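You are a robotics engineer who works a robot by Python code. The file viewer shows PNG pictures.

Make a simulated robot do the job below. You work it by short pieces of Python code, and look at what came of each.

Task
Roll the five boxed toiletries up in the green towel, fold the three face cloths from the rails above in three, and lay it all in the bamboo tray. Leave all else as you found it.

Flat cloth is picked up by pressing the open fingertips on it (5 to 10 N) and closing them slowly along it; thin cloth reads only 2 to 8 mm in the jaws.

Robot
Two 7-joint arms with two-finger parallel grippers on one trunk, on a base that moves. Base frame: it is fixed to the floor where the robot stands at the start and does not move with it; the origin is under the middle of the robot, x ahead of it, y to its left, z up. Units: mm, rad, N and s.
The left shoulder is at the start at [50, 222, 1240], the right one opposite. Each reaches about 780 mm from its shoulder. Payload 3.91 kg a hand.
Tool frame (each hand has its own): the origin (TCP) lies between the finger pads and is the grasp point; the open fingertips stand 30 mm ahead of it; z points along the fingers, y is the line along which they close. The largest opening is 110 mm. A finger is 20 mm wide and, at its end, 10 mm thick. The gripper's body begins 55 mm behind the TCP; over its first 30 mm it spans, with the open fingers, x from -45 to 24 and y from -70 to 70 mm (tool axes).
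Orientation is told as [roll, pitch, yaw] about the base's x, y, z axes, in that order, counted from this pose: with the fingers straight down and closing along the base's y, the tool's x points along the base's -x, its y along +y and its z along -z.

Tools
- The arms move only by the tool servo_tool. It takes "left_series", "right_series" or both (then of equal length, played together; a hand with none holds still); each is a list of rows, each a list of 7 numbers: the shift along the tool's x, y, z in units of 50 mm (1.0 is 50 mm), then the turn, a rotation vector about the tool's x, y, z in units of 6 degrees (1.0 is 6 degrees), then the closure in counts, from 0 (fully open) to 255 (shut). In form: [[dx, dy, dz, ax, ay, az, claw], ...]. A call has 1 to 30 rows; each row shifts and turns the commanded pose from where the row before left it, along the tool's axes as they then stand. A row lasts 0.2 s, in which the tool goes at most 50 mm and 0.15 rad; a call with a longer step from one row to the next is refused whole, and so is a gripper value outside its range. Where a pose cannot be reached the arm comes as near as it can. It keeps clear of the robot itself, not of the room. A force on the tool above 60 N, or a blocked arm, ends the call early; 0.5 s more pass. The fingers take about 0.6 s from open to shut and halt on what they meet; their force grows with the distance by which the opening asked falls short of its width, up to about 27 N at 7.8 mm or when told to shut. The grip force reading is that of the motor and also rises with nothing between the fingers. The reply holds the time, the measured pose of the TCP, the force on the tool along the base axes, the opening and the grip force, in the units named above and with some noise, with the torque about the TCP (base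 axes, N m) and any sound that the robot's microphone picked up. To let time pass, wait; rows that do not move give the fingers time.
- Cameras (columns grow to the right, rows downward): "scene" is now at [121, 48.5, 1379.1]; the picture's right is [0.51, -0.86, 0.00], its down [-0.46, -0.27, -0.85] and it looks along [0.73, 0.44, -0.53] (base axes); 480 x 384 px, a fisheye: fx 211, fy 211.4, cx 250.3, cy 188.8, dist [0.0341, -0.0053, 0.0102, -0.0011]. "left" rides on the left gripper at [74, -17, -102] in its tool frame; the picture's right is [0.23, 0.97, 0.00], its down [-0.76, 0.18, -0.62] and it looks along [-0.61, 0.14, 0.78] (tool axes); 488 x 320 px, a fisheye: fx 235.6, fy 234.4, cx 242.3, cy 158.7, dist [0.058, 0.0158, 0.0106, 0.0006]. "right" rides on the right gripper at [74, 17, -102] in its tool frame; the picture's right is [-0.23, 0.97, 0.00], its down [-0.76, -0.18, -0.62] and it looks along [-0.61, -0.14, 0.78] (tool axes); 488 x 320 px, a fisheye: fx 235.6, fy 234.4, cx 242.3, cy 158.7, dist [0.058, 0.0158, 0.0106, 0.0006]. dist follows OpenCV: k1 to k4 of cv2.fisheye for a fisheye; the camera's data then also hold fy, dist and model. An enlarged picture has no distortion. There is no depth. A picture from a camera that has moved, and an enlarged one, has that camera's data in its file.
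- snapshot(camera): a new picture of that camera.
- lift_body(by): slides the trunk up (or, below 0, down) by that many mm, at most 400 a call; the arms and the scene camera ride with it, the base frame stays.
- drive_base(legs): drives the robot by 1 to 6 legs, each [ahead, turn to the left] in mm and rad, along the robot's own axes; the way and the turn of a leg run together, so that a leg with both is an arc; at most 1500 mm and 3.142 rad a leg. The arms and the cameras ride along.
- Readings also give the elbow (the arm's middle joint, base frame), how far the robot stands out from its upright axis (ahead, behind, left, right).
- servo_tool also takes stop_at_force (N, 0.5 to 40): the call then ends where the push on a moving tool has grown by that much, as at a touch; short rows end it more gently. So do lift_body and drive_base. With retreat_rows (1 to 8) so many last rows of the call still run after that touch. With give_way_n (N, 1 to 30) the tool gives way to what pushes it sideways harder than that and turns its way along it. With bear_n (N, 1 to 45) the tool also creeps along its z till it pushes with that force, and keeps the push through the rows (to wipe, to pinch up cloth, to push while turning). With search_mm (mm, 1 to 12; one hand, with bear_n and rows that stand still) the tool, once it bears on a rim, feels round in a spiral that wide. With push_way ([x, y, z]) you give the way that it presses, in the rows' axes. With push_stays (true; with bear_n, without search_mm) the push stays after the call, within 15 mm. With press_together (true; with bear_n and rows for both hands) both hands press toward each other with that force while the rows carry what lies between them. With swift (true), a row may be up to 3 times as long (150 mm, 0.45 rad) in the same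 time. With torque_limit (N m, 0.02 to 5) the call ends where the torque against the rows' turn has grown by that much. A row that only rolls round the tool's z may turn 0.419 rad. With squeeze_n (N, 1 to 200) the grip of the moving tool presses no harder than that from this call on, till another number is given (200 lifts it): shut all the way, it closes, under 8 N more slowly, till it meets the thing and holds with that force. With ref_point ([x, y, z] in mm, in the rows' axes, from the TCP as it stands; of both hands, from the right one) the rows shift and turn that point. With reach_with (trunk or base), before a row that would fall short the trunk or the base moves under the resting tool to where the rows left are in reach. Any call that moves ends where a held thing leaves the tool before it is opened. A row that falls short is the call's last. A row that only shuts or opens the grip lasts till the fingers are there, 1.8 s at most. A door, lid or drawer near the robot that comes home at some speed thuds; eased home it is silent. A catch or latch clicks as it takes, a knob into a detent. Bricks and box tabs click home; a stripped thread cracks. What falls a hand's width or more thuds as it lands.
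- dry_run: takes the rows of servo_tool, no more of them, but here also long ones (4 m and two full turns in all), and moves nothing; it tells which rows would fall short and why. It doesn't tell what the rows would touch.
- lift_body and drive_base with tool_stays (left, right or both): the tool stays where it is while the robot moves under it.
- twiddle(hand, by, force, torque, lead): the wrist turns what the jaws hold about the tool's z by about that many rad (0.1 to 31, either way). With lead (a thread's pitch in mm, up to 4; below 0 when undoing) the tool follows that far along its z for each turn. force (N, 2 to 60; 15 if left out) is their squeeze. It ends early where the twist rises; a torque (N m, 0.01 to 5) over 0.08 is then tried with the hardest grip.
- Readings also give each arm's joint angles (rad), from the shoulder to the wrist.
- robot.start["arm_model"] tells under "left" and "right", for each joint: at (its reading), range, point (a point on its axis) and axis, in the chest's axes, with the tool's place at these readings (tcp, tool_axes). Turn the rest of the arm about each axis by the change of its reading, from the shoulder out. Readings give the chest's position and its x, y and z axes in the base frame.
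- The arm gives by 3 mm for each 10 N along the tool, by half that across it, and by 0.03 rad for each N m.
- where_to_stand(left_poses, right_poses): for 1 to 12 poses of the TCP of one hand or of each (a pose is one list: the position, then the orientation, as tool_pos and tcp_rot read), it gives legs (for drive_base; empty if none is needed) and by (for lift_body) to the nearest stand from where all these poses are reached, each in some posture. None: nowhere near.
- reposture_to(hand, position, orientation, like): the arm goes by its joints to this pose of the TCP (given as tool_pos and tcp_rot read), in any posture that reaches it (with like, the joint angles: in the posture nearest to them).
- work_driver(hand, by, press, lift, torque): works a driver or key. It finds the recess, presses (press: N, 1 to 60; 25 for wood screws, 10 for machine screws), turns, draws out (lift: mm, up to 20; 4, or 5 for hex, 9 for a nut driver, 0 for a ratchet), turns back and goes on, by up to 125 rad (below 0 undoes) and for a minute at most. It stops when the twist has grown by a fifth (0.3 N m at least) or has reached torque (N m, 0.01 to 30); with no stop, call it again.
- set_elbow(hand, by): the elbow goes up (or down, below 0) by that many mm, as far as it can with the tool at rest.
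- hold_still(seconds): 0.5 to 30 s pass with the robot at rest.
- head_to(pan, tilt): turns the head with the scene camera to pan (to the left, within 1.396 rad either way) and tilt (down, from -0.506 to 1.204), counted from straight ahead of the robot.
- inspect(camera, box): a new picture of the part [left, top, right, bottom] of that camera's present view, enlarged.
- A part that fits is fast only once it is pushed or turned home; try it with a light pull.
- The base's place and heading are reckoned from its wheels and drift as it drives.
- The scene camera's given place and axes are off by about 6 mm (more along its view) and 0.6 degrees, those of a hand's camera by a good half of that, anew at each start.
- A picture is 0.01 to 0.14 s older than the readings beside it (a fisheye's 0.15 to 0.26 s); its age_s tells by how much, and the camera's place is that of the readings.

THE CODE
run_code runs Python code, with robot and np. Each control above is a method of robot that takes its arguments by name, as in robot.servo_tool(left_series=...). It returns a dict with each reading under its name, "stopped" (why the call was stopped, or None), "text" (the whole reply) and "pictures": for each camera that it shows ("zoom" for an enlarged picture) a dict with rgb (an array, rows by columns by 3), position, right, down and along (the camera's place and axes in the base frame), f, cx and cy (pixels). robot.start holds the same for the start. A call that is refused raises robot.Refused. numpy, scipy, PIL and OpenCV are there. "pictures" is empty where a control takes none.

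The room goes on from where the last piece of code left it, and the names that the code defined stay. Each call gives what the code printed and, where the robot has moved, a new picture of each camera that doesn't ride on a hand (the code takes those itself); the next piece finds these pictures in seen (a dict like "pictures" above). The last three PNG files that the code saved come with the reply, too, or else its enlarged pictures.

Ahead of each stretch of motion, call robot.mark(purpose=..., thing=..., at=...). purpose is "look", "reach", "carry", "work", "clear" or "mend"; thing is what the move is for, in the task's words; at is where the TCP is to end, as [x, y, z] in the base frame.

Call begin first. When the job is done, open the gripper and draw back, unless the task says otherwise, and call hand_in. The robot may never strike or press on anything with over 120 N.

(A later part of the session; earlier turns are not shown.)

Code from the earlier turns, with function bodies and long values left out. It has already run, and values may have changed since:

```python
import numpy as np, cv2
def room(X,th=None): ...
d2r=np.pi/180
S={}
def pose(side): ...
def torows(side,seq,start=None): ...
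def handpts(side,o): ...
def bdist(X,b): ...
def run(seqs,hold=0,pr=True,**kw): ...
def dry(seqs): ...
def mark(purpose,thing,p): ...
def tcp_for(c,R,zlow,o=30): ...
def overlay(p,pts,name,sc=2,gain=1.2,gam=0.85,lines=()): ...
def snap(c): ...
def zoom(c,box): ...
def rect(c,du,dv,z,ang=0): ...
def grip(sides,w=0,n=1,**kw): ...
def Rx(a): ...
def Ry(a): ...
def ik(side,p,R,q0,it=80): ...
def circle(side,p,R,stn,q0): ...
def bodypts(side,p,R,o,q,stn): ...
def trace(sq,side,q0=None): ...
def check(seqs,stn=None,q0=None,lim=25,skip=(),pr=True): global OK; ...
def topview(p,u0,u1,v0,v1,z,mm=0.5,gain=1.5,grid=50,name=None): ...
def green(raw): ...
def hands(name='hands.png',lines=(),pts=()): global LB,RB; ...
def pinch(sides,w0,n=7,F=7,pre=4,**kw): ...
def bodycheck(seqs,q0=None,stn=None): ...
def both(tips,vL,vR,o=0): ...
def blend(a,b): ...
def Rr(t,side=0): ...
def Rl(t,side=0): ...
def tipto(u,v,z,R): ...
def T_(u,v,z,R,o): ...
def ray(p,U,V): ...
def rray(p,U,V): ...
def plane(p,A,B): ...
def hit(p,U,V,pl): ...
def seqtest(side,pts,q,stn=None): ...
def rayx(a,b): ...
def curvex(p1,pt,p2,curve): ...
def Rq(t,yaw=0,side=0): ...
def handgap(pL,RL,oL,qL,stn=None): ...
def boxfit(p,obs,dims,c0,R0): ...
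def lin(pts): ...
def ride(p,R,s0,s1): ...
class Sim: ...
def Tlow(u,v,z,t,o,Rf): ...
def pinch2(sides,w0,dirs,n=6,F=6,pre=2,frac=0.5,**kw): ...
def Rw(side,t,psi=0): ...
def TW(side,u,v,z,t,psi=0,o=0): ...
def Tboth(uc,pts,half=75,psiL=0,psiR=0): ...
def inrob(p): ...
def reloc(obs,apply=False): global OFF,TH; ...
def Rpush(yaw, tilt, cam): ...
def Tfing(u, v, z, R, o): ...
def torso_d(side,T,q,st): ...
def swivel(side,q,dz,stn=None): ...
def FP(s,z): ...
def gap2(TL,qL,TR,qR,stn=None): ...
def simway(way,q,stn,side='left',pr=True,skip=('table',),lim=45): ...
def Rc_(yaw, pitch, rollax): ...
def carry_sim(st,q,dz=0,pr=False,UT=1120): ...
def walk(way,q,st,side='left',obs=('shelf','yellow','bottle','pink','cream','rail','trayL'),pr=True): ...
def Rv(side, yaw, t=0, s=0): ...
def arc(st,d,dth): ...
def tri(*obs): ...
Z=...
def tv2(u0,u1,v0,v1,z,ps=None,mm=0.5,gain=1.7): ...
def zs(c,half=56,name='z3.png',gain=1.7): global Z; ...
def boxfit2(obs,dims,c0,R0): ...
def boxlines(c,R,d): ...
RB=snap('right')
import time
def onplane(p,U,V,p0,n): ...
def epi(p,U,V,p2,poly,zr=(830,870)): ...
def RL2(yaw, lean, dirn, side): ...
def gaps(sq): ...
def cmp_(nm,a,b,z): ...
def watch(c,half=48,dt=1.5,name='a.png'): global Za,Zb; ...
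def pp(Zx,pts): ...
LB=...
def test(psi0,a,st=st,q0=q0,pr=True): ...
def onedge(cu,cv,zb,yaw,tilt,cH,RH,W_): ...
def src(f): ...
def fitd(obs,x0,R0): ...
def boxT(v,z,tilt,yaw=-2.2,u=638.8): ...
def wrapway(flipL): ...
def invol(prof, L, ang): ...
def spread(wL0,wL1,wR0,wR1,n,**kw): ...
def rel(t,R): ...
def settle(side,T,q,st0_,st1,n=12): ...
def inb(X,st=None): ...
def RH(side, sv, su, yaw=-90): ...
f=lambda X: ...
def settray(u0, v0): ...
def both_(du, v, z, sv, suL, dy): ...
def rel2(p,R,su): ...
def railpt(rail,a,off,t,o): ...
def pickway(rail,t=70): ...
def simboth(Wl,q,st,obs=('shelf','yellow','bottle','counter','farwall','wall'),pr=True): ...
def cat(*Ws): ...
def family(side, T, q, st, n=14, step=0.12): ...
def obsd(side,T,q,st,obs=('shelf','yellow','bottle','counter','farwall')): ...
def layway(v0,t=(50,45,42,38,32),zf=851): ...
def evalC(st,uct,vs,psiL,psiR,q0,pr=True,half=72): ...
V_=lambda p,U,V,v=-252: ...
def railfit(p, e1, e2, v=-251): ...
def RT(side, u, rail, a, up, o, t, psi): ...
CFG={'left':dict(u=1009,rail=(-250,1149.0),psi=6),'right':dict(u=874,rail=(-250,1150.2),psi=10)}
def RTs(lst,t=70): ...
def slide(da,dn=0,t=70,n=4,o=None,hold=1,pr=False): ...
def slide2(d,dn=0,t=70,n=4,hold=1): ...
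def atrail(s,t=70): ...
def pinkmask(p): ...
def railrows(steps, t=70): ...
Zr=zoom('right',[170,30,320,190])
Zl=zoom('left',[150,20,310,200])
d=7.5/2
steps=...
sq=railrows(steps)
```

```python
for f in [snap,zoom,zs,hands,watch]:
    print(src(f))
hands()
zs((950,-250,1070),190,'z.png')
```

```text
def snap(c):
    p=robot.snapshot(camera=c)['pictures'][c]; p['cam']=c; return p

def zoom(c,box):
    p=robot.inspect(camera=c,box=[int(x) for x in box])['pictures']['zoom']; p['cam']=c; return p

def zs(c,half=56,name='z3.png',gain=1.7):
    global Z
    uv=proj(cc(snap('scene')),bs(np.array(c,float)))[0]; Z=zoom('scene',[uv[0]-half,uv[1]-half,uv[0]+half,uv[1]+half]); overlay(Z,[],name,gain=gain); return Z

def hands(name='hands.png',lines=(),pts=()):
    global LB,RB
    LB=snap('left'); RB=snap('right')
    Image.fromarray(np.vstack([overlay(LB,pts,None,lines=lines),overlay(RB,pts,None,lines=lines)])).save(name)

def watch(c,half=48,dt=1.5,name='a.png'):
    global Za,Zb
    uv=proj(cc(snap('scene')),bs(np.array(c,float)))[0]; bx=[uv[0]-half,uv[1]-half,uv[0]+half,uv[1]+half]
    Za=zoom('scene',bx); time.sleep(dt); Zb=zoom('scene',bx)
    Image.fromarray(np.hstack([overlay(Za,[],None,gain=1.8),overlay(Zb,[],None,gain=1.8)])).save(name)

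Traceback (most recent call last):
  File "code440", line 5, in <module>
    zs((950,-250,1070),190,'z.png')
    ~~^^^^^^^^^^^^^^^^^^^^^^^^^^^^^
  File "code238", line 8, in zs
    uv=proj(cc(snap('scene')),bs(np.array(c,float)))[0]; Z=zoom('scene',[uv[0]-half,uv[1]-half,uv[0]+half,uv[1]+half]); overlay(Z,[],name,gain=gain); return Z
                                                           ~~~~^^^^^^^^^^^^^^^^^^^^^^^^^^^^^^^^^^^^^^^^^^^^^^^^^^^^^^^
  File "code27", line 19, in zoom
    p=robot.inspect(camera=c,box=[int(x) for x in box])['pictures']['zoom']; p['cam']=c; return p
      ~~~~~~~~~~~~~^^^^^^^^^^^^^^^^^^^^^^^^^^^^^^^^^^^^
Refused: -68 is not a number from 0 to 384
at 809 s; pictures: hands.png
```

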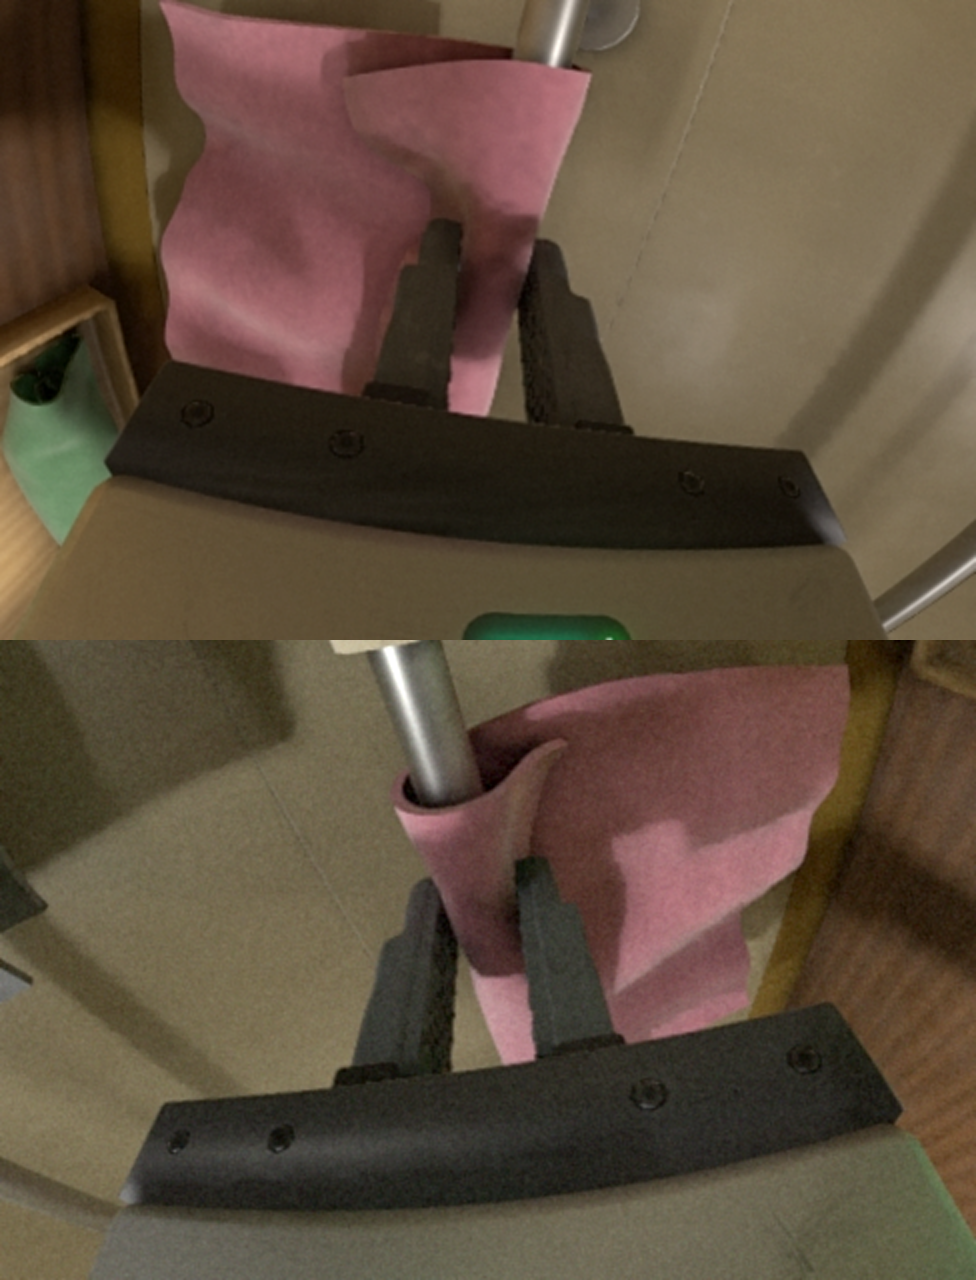

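```python
zs((950,-250,1070),70,'z.png')
P0=snap('scene'); overlay(P0,[],'s.png',gain=1.5)
for s in('left','right'): print(s,atrail(s),pose(s)[0],S[s+'_opening'],room(S[s+'_wrist_force']))
```

```text
left (6.3, 10.5) [1005.42 -227.98 1157.4 ] 20.2 [-0.46 -0.65 -0.7 ]
right (7.3, 11.5) [ 868.35 -229.49 1159.  ] 20.2 [ 3.19 -3.62 -0.5 ]
at 809 s; pictures: z.png, s.png
```

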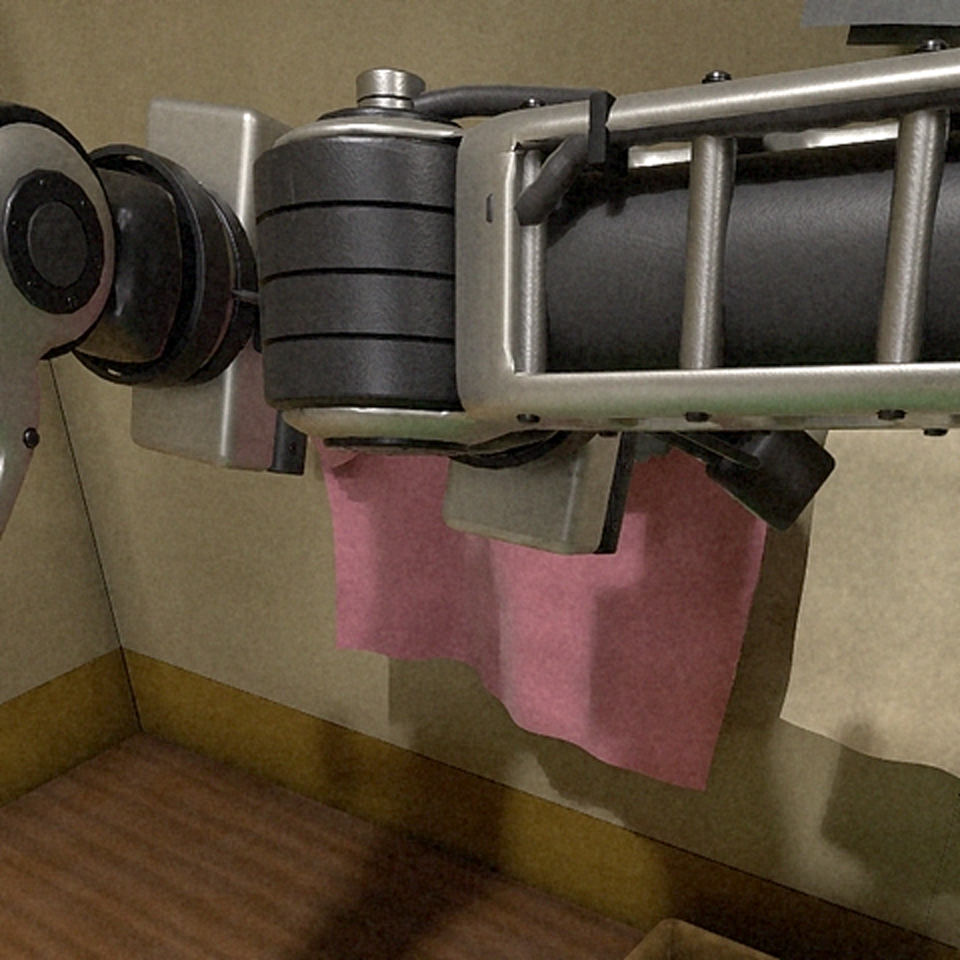

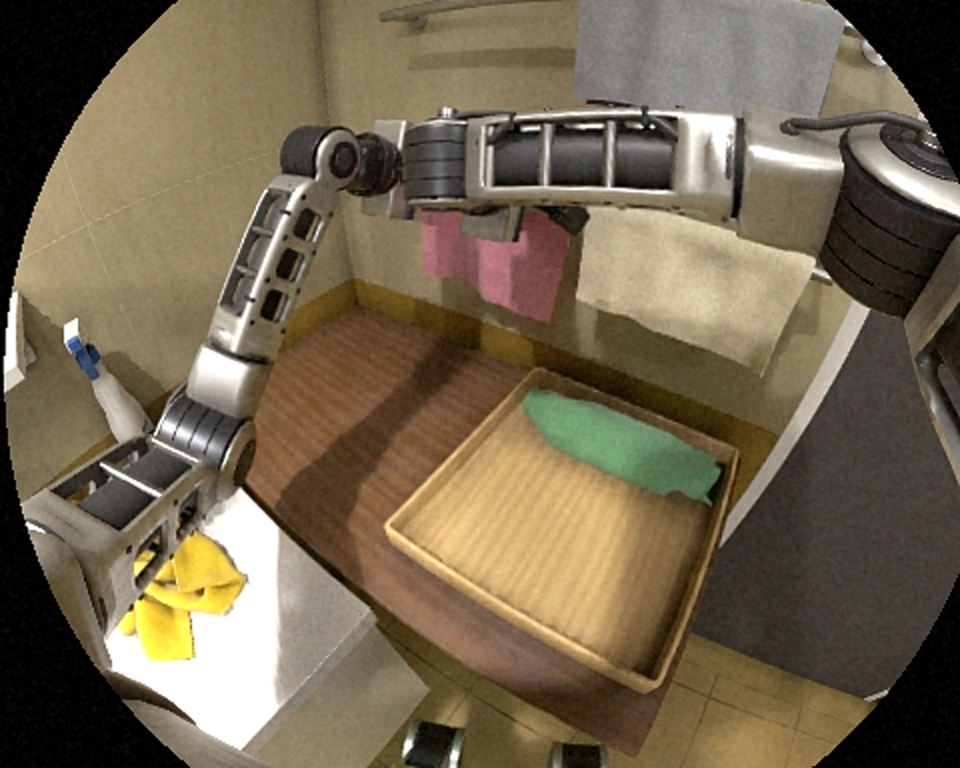

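```python
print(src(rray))
print('back L',tri((LB,162,2),(Z,337,647)))
print('back R',tri((RB,848,26),(Z,706,789)))
# front flap corners on planes of known u
for nm,p,U,V,u in(('fL',LB,346,76,1070),('fR',RB,568,102,831),('apexL',LB,590,71,1070),('apexR',RB,398,160,831),('bL',LB,162,2,1070),('bR',RB,848,26,831)):
    print(nm,onplane(p,U,V,np.array([u,0,0.]),np.array([1,0,0.])).round(1))
```

```text
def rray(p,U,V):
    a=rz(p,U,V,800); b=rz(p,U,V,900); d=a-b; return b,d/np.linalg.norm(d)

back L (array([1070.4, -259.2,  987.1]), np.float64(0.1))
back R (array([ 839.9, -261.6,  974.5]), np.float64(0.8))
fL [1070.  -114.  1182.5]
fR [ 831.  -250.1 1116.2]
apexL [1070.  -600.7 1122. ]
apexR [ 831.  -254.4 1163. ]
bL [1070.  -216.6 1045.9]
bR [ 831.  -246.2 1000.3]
at 809 s; pictures: none, as the robot has not moved
```

```python
dL,dR=8.5,12.0
def D(k): return {'left':dL*k,'right':dR*k}
steps=[(0,2.0,0),(0,2.4,27),(0,0,27),(D(1/3),0,27),(D(1/3),0,27),(D(1/3),0,27),
       (0,0,0),(0,0,0),(0,-1.5,0),(0,-1.5,0),(0,-1.4,0),(0,-2.0,0),(0,-2.4,27),(0,0,27),
       (D(-1/3),0,27),(D(-1/3),0,27),(D(-1/3),0,27),(0,0,0),(0,0,0),(0,1.5,0),(0,1.5,0),(0,1.4,0)]
sq=railrows(steps); check(sq,lim=10,skip=('pink','rail'),pr=False)
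if OK:
    mark('mend','pink face cloth',pose('left')[0]); run(sq,pr=False,squeeze_n=8); print([atrail(s) for s in CFG],S['left_opening'],S['right_opening'],S['time'])
    time.sleep(0.5); zs((950,-250,1070),half=70,name='z3.png',gain=1.6); hands()
```

```text
[(5.9, 10.5), (8.0, 11.6)] 20.2 20.5 815.9
at 816 s; pictures: scene, z3.png, hands.png
```

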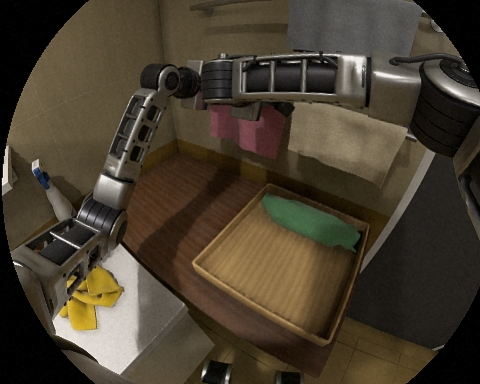

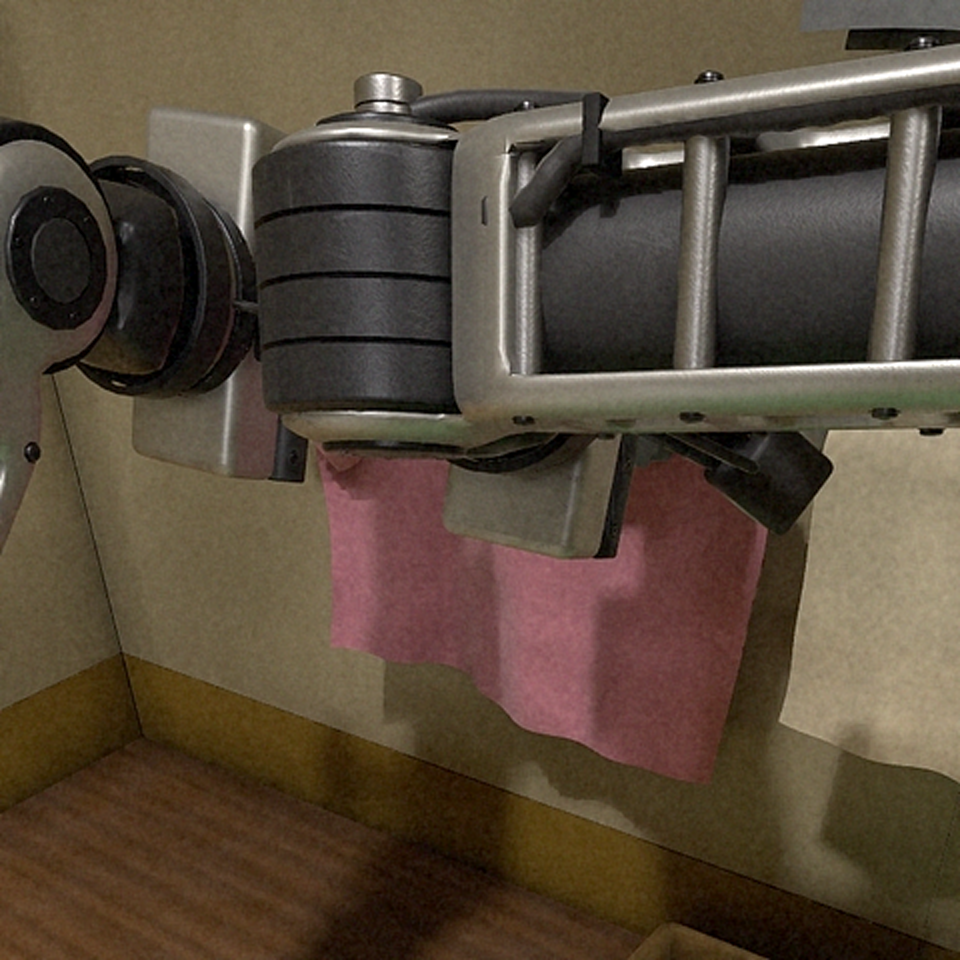

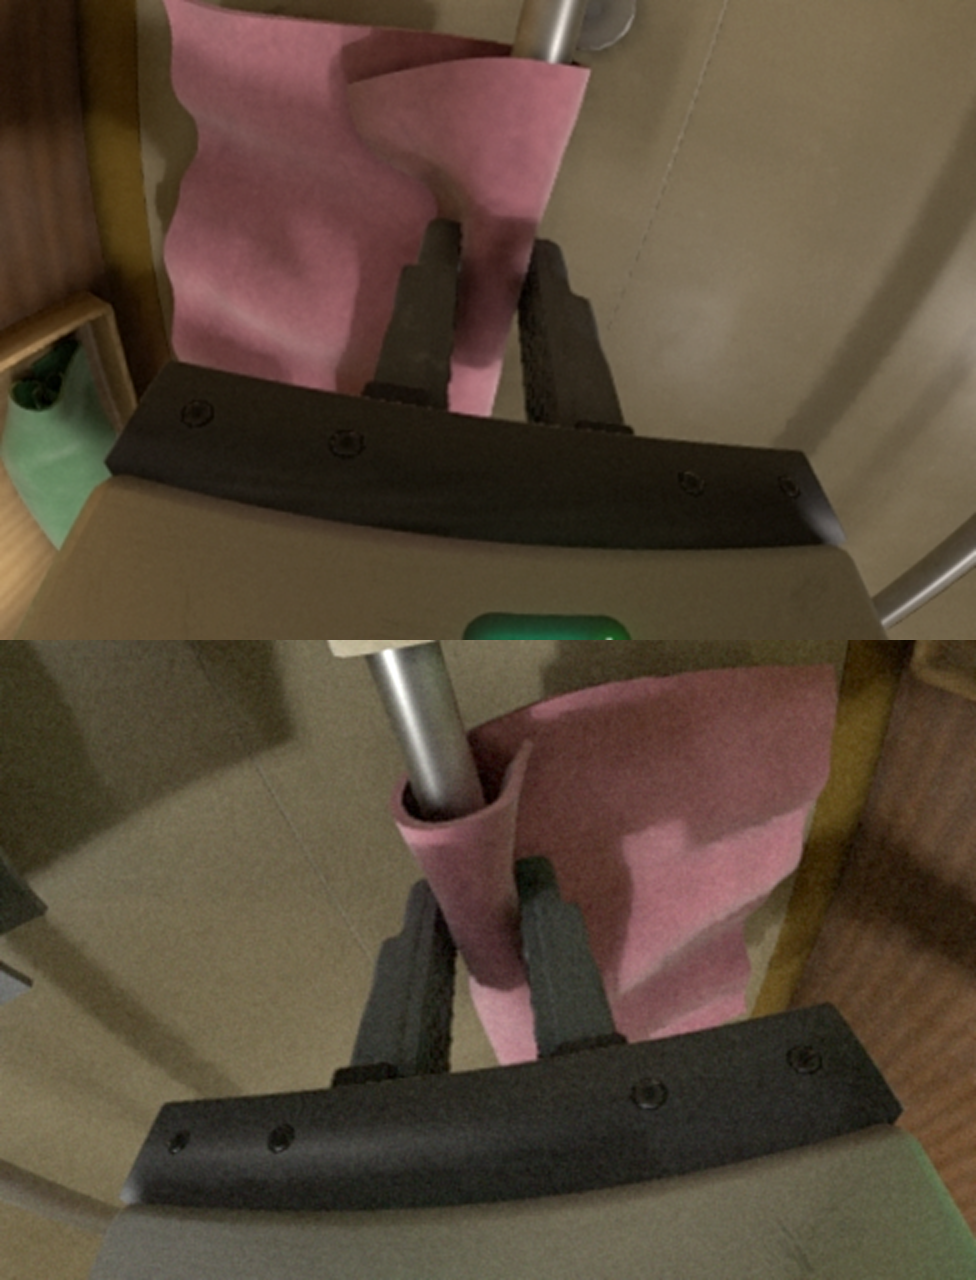

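```python
print('back L',tri((LB,166,0),(Z,331,646)))
print('back R',tri((RB,833,26),(Z,708,783)))
Zr=zoom('right',[170,30,320,190]); overlay(Zr,[],'b.png',gain=1.6); Zl=zoom('left',[150,10,310,200]); overlay(Zl,[],'a.png',gain=1.6);
print({s:room(S[s+'_wrist_force']) for s in CFG},{s:S[s+'_gripper_force'] for s in CFG})
```

```text
back L (array([1071.8, -257.3,  991.5]), np.float64(1.0))
back R (array([ 841.2, -268.2,  976. ]), np.float64(1.5))
{'left': array([-0.84, -0.14,  0.5 ]), 'right': array([ 2.38, -3.9 ,  1.3 ])} {'left': 6.5, 'right': 6.1}
at 816 s; pictures: b.png, a.png
```

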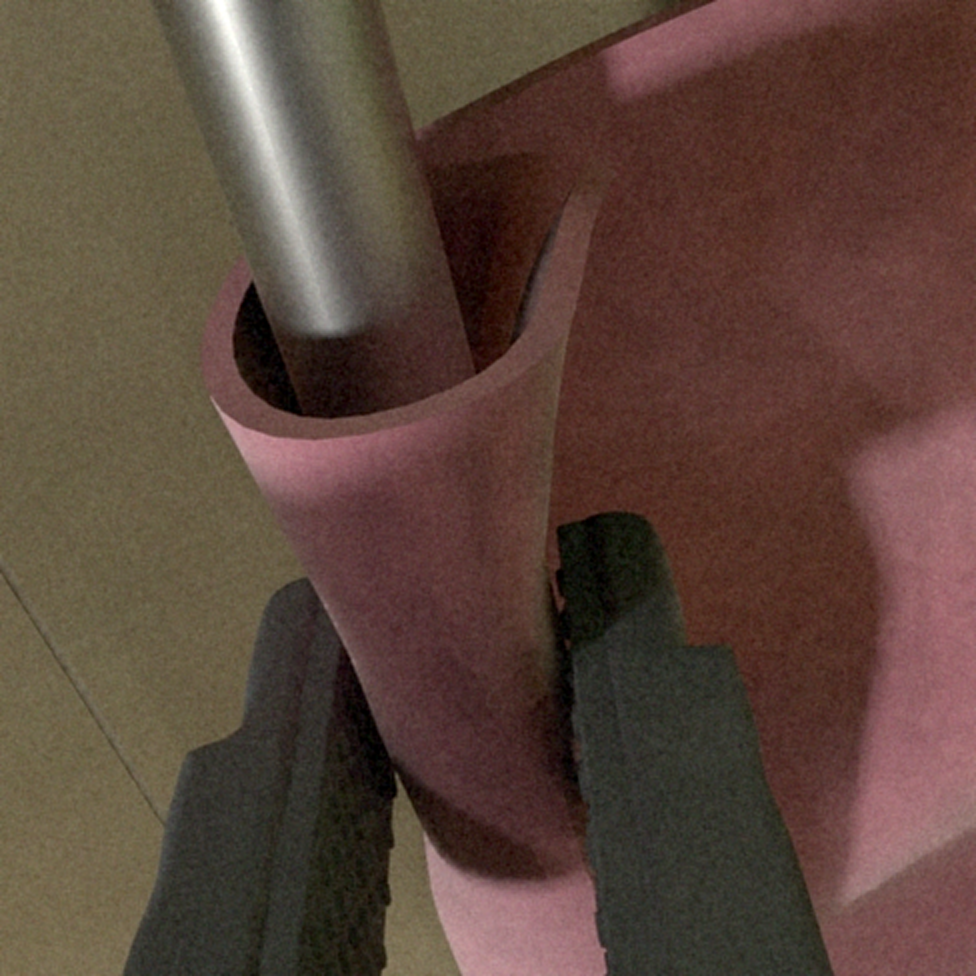

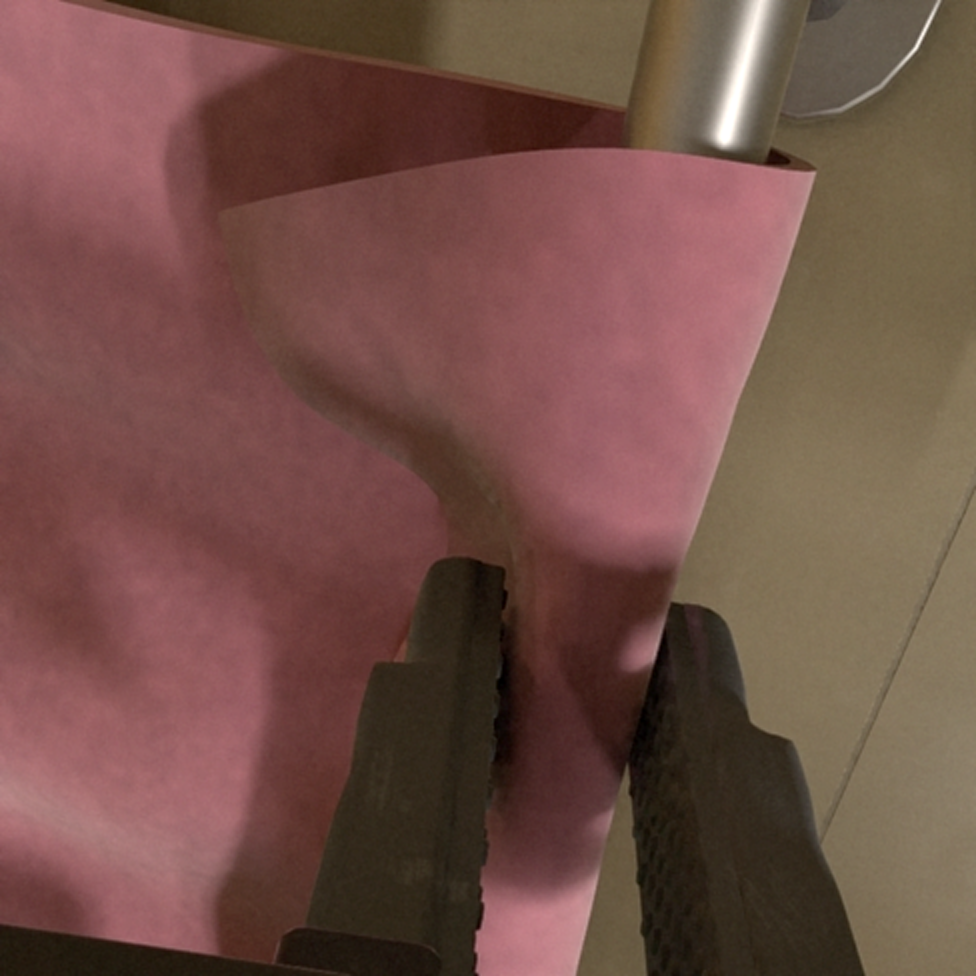

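```python
dL,dR=12.0,17.0
F0={s:room(S[s+'_wrist_force']) for s in CFG}
steps=[(0,2.5,0),(0,3.3,27),(0,0,27)]+[(D(1/4),0,27)]*4+[(0,0,27)]*2
sq=railrows(steps); check(sq,lim=10,skip=('pink','rail'),pr=False)
if OK:
    run(sq,pr=False); print([atrail(s) for s in CFG],S['left_opening'],S['right_opening'],S['time'],{s:(room(S[s+'_wrist_force'])-F0[s]).round(1) for s in CFG})
    time.sleep(0.3); zs((950,-250,1070),half=70,name='z3.png',gain=1.6); hands()
```

```text
[(18.6, 18.0), (24.6, 17.6)] 27.8 26.7 817.8 {'left': array([ 1.6,  4. , -3.9]), 'right': array([-1.1,  4.6, -6.4])}
at 819 s; pictures: scene, z3.png, hands.png
```

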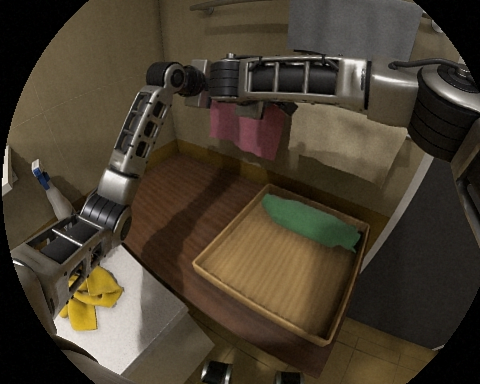

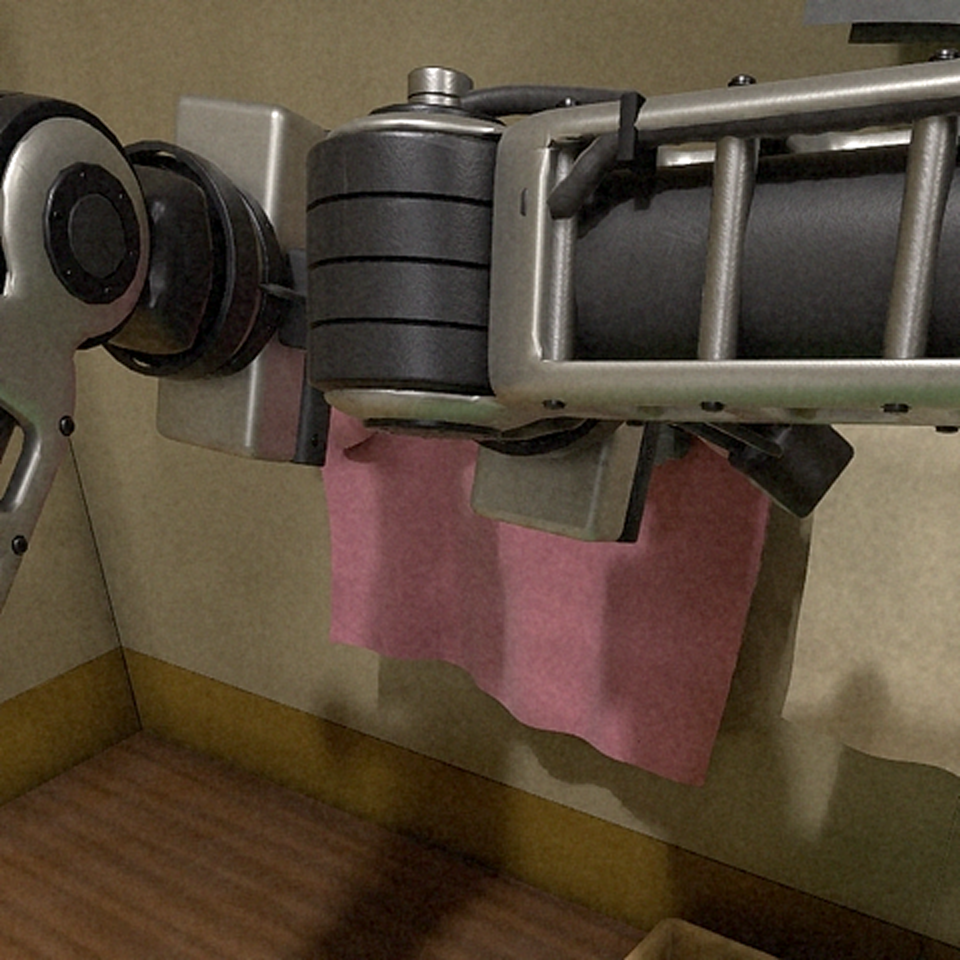

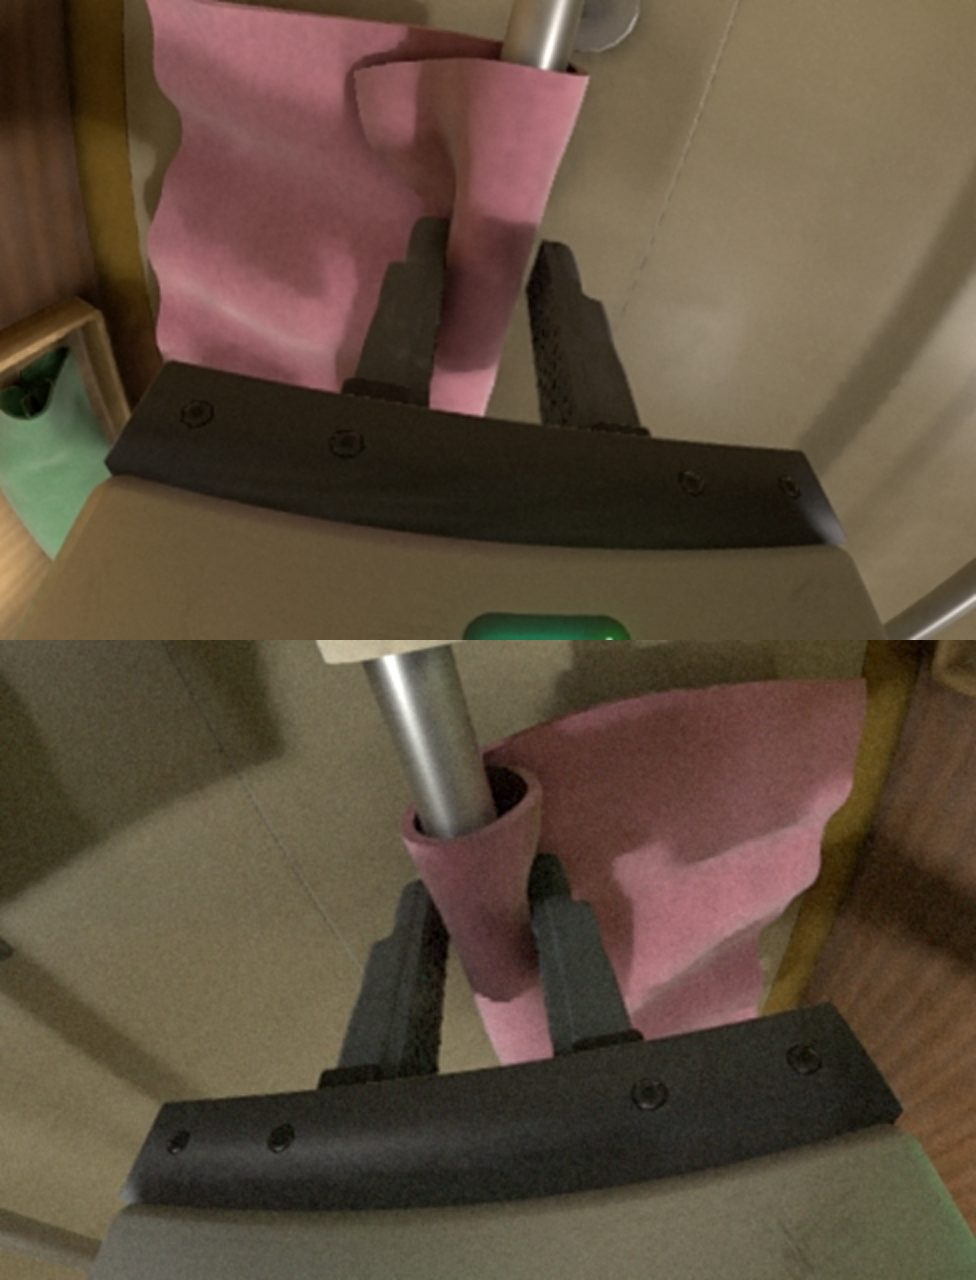

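```python
print('back L',tri((LB,149,0),(Z,332,638)),'back R',tri((RB,864,41),(Z,703,785)))
steps=[(0,0,0),(0,0,0),(0,-2,0),(0,-2,0),(0,-2,0),(0,-2.5,0),(0,-3.3,27),(0,0,27)]+[(D(-1/4),0,27)]*4+[(0,0,27)]*2
sq=railrows(steps); check(sq,lim=10,skip=('pink','rail'),pr=False)
if OK:
    run(sq,pr=False); print([atrail(s) for s in CFG],S['left_opening'],S['right_opening'],S['time'],{s:(room(S[s+'_wrist_force'])-F0[s]).round(1) for s in CFG})
    time.sleep(0.3); zs((950,-250,1070),half=70,name='z3.png',gain=1.6); hands()
```

```text
back L (array([1073.1, -260.2,  991.7]), np.float64(1.4)) back R (array([ 845.2, -268.3,  970.9]), np.float64(0.7))
[(6.7, 10.9), (8.2, 11.7)] 27.8 27.3 824.1 {'left': array([ 1.3, -6.2,  3.2]), 'right': array([ 0.4, -2.6,  2.8])}
at 826 s; pictures: scene, z3.png, hands.png
```

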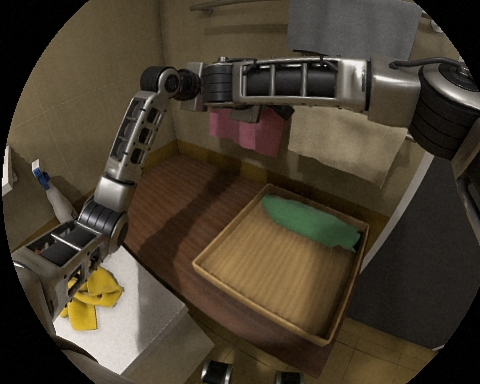

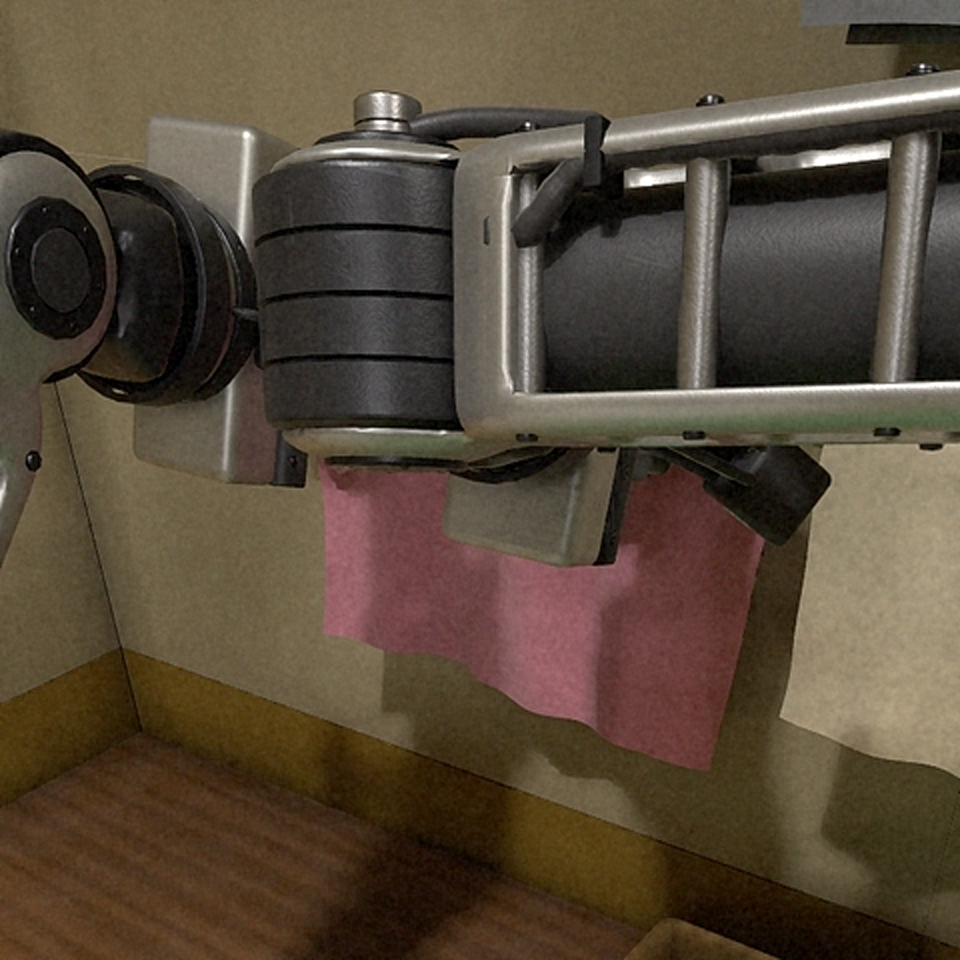

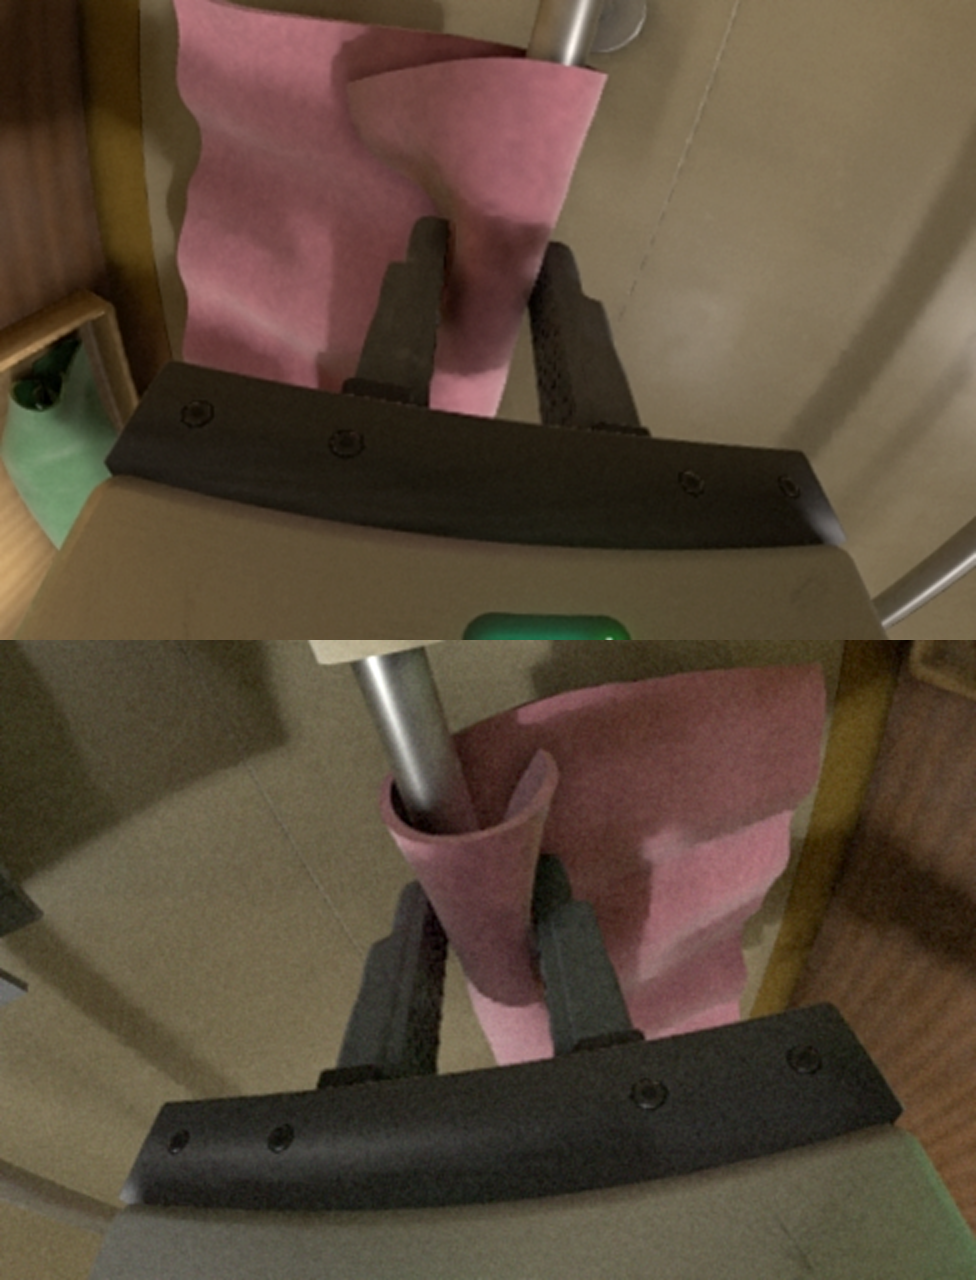

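```python
print('back L',tri((LB,174,0),(Z,325,633)),'back R',tri((RB,822,23),(Z,710,770)))
Zr=zoom('right',[170,30,320,190]); overlay(Zr,[],'b.png',gain=1.6); Zl=zoom('left',[150,10,310,200]); overlay(Zl,[],'a.png',gain=1.6);
```

```text
back L (array([1071.7, -254.3,  997.8]), np.float64(1.4)) back R (array([ 839.3, -266. ,  982.6]), np.float64(1.9))
at 826 s; pictures: b.png, a.png
```

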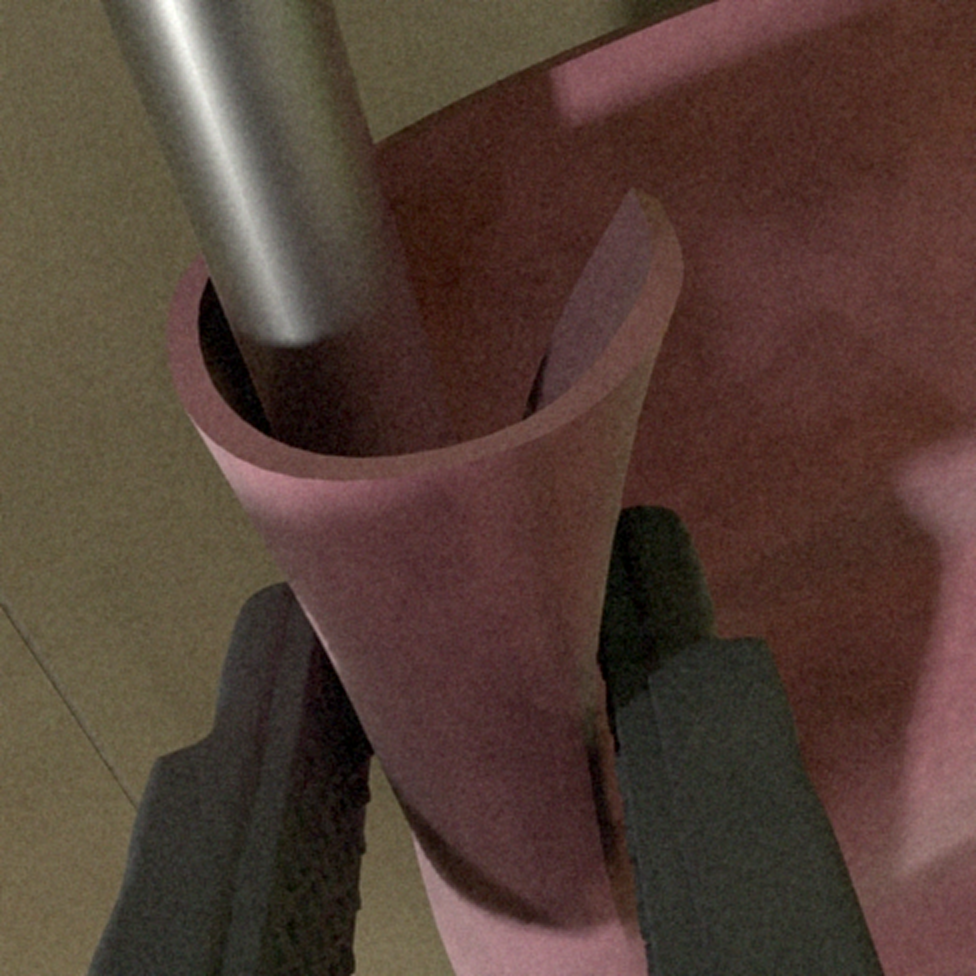

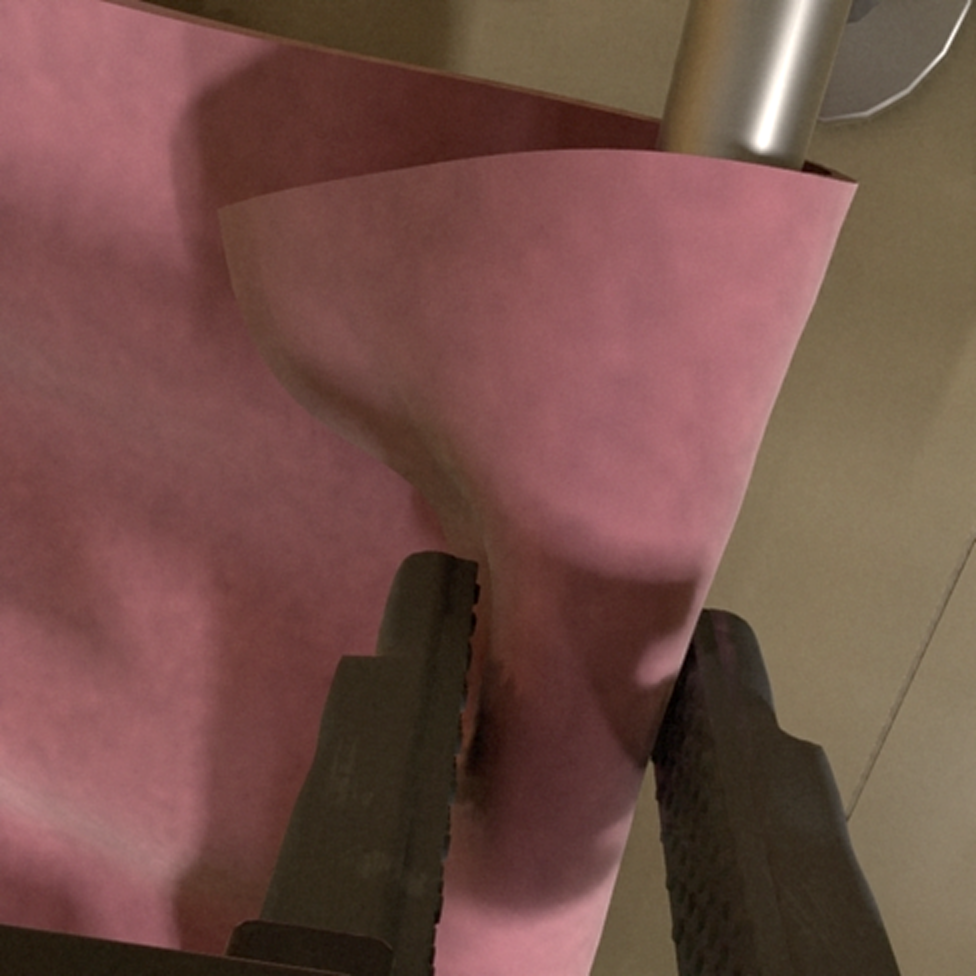

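```python
steps=[(0,0,0),(0,0,0),(0,2,0),(0,2,0),(-1,1.6,0)]+[(-3,0,0)]*7+[(0,0,0)]
sq=railrows(steps); check(sq,lim=10,skip=('pink','rail'),pr=False)
if OK:
    mark('carry','pink face cloth',sq['left'][-1][0])
    run(sq,pr=False); print([atrail(s) for s in CFG],S['left_opening'],S['right_opening'],S['time'],{s:(room(S[s+'_wrist_force'])-F0[s]).round(1) for s in CFG},{s:S[s+'_gripper_force'] for s in CFG})
    time.sleep(0.3); zs((950,-250,1070),half=70,name='z3.png',gain=1.6); hands()
```

```text
[(-15.4, 3.9), (-15.2, 3.2)] 10.3 10.5 829.5 {'left': array([ 0.1, -0.7, -3.4]), 'right': array([ 0.4,  2.1, -4.7])} {'left': 8.6, 'right': 8.4}
at 831 s; pictures: scene, z3.png, hands.png
```

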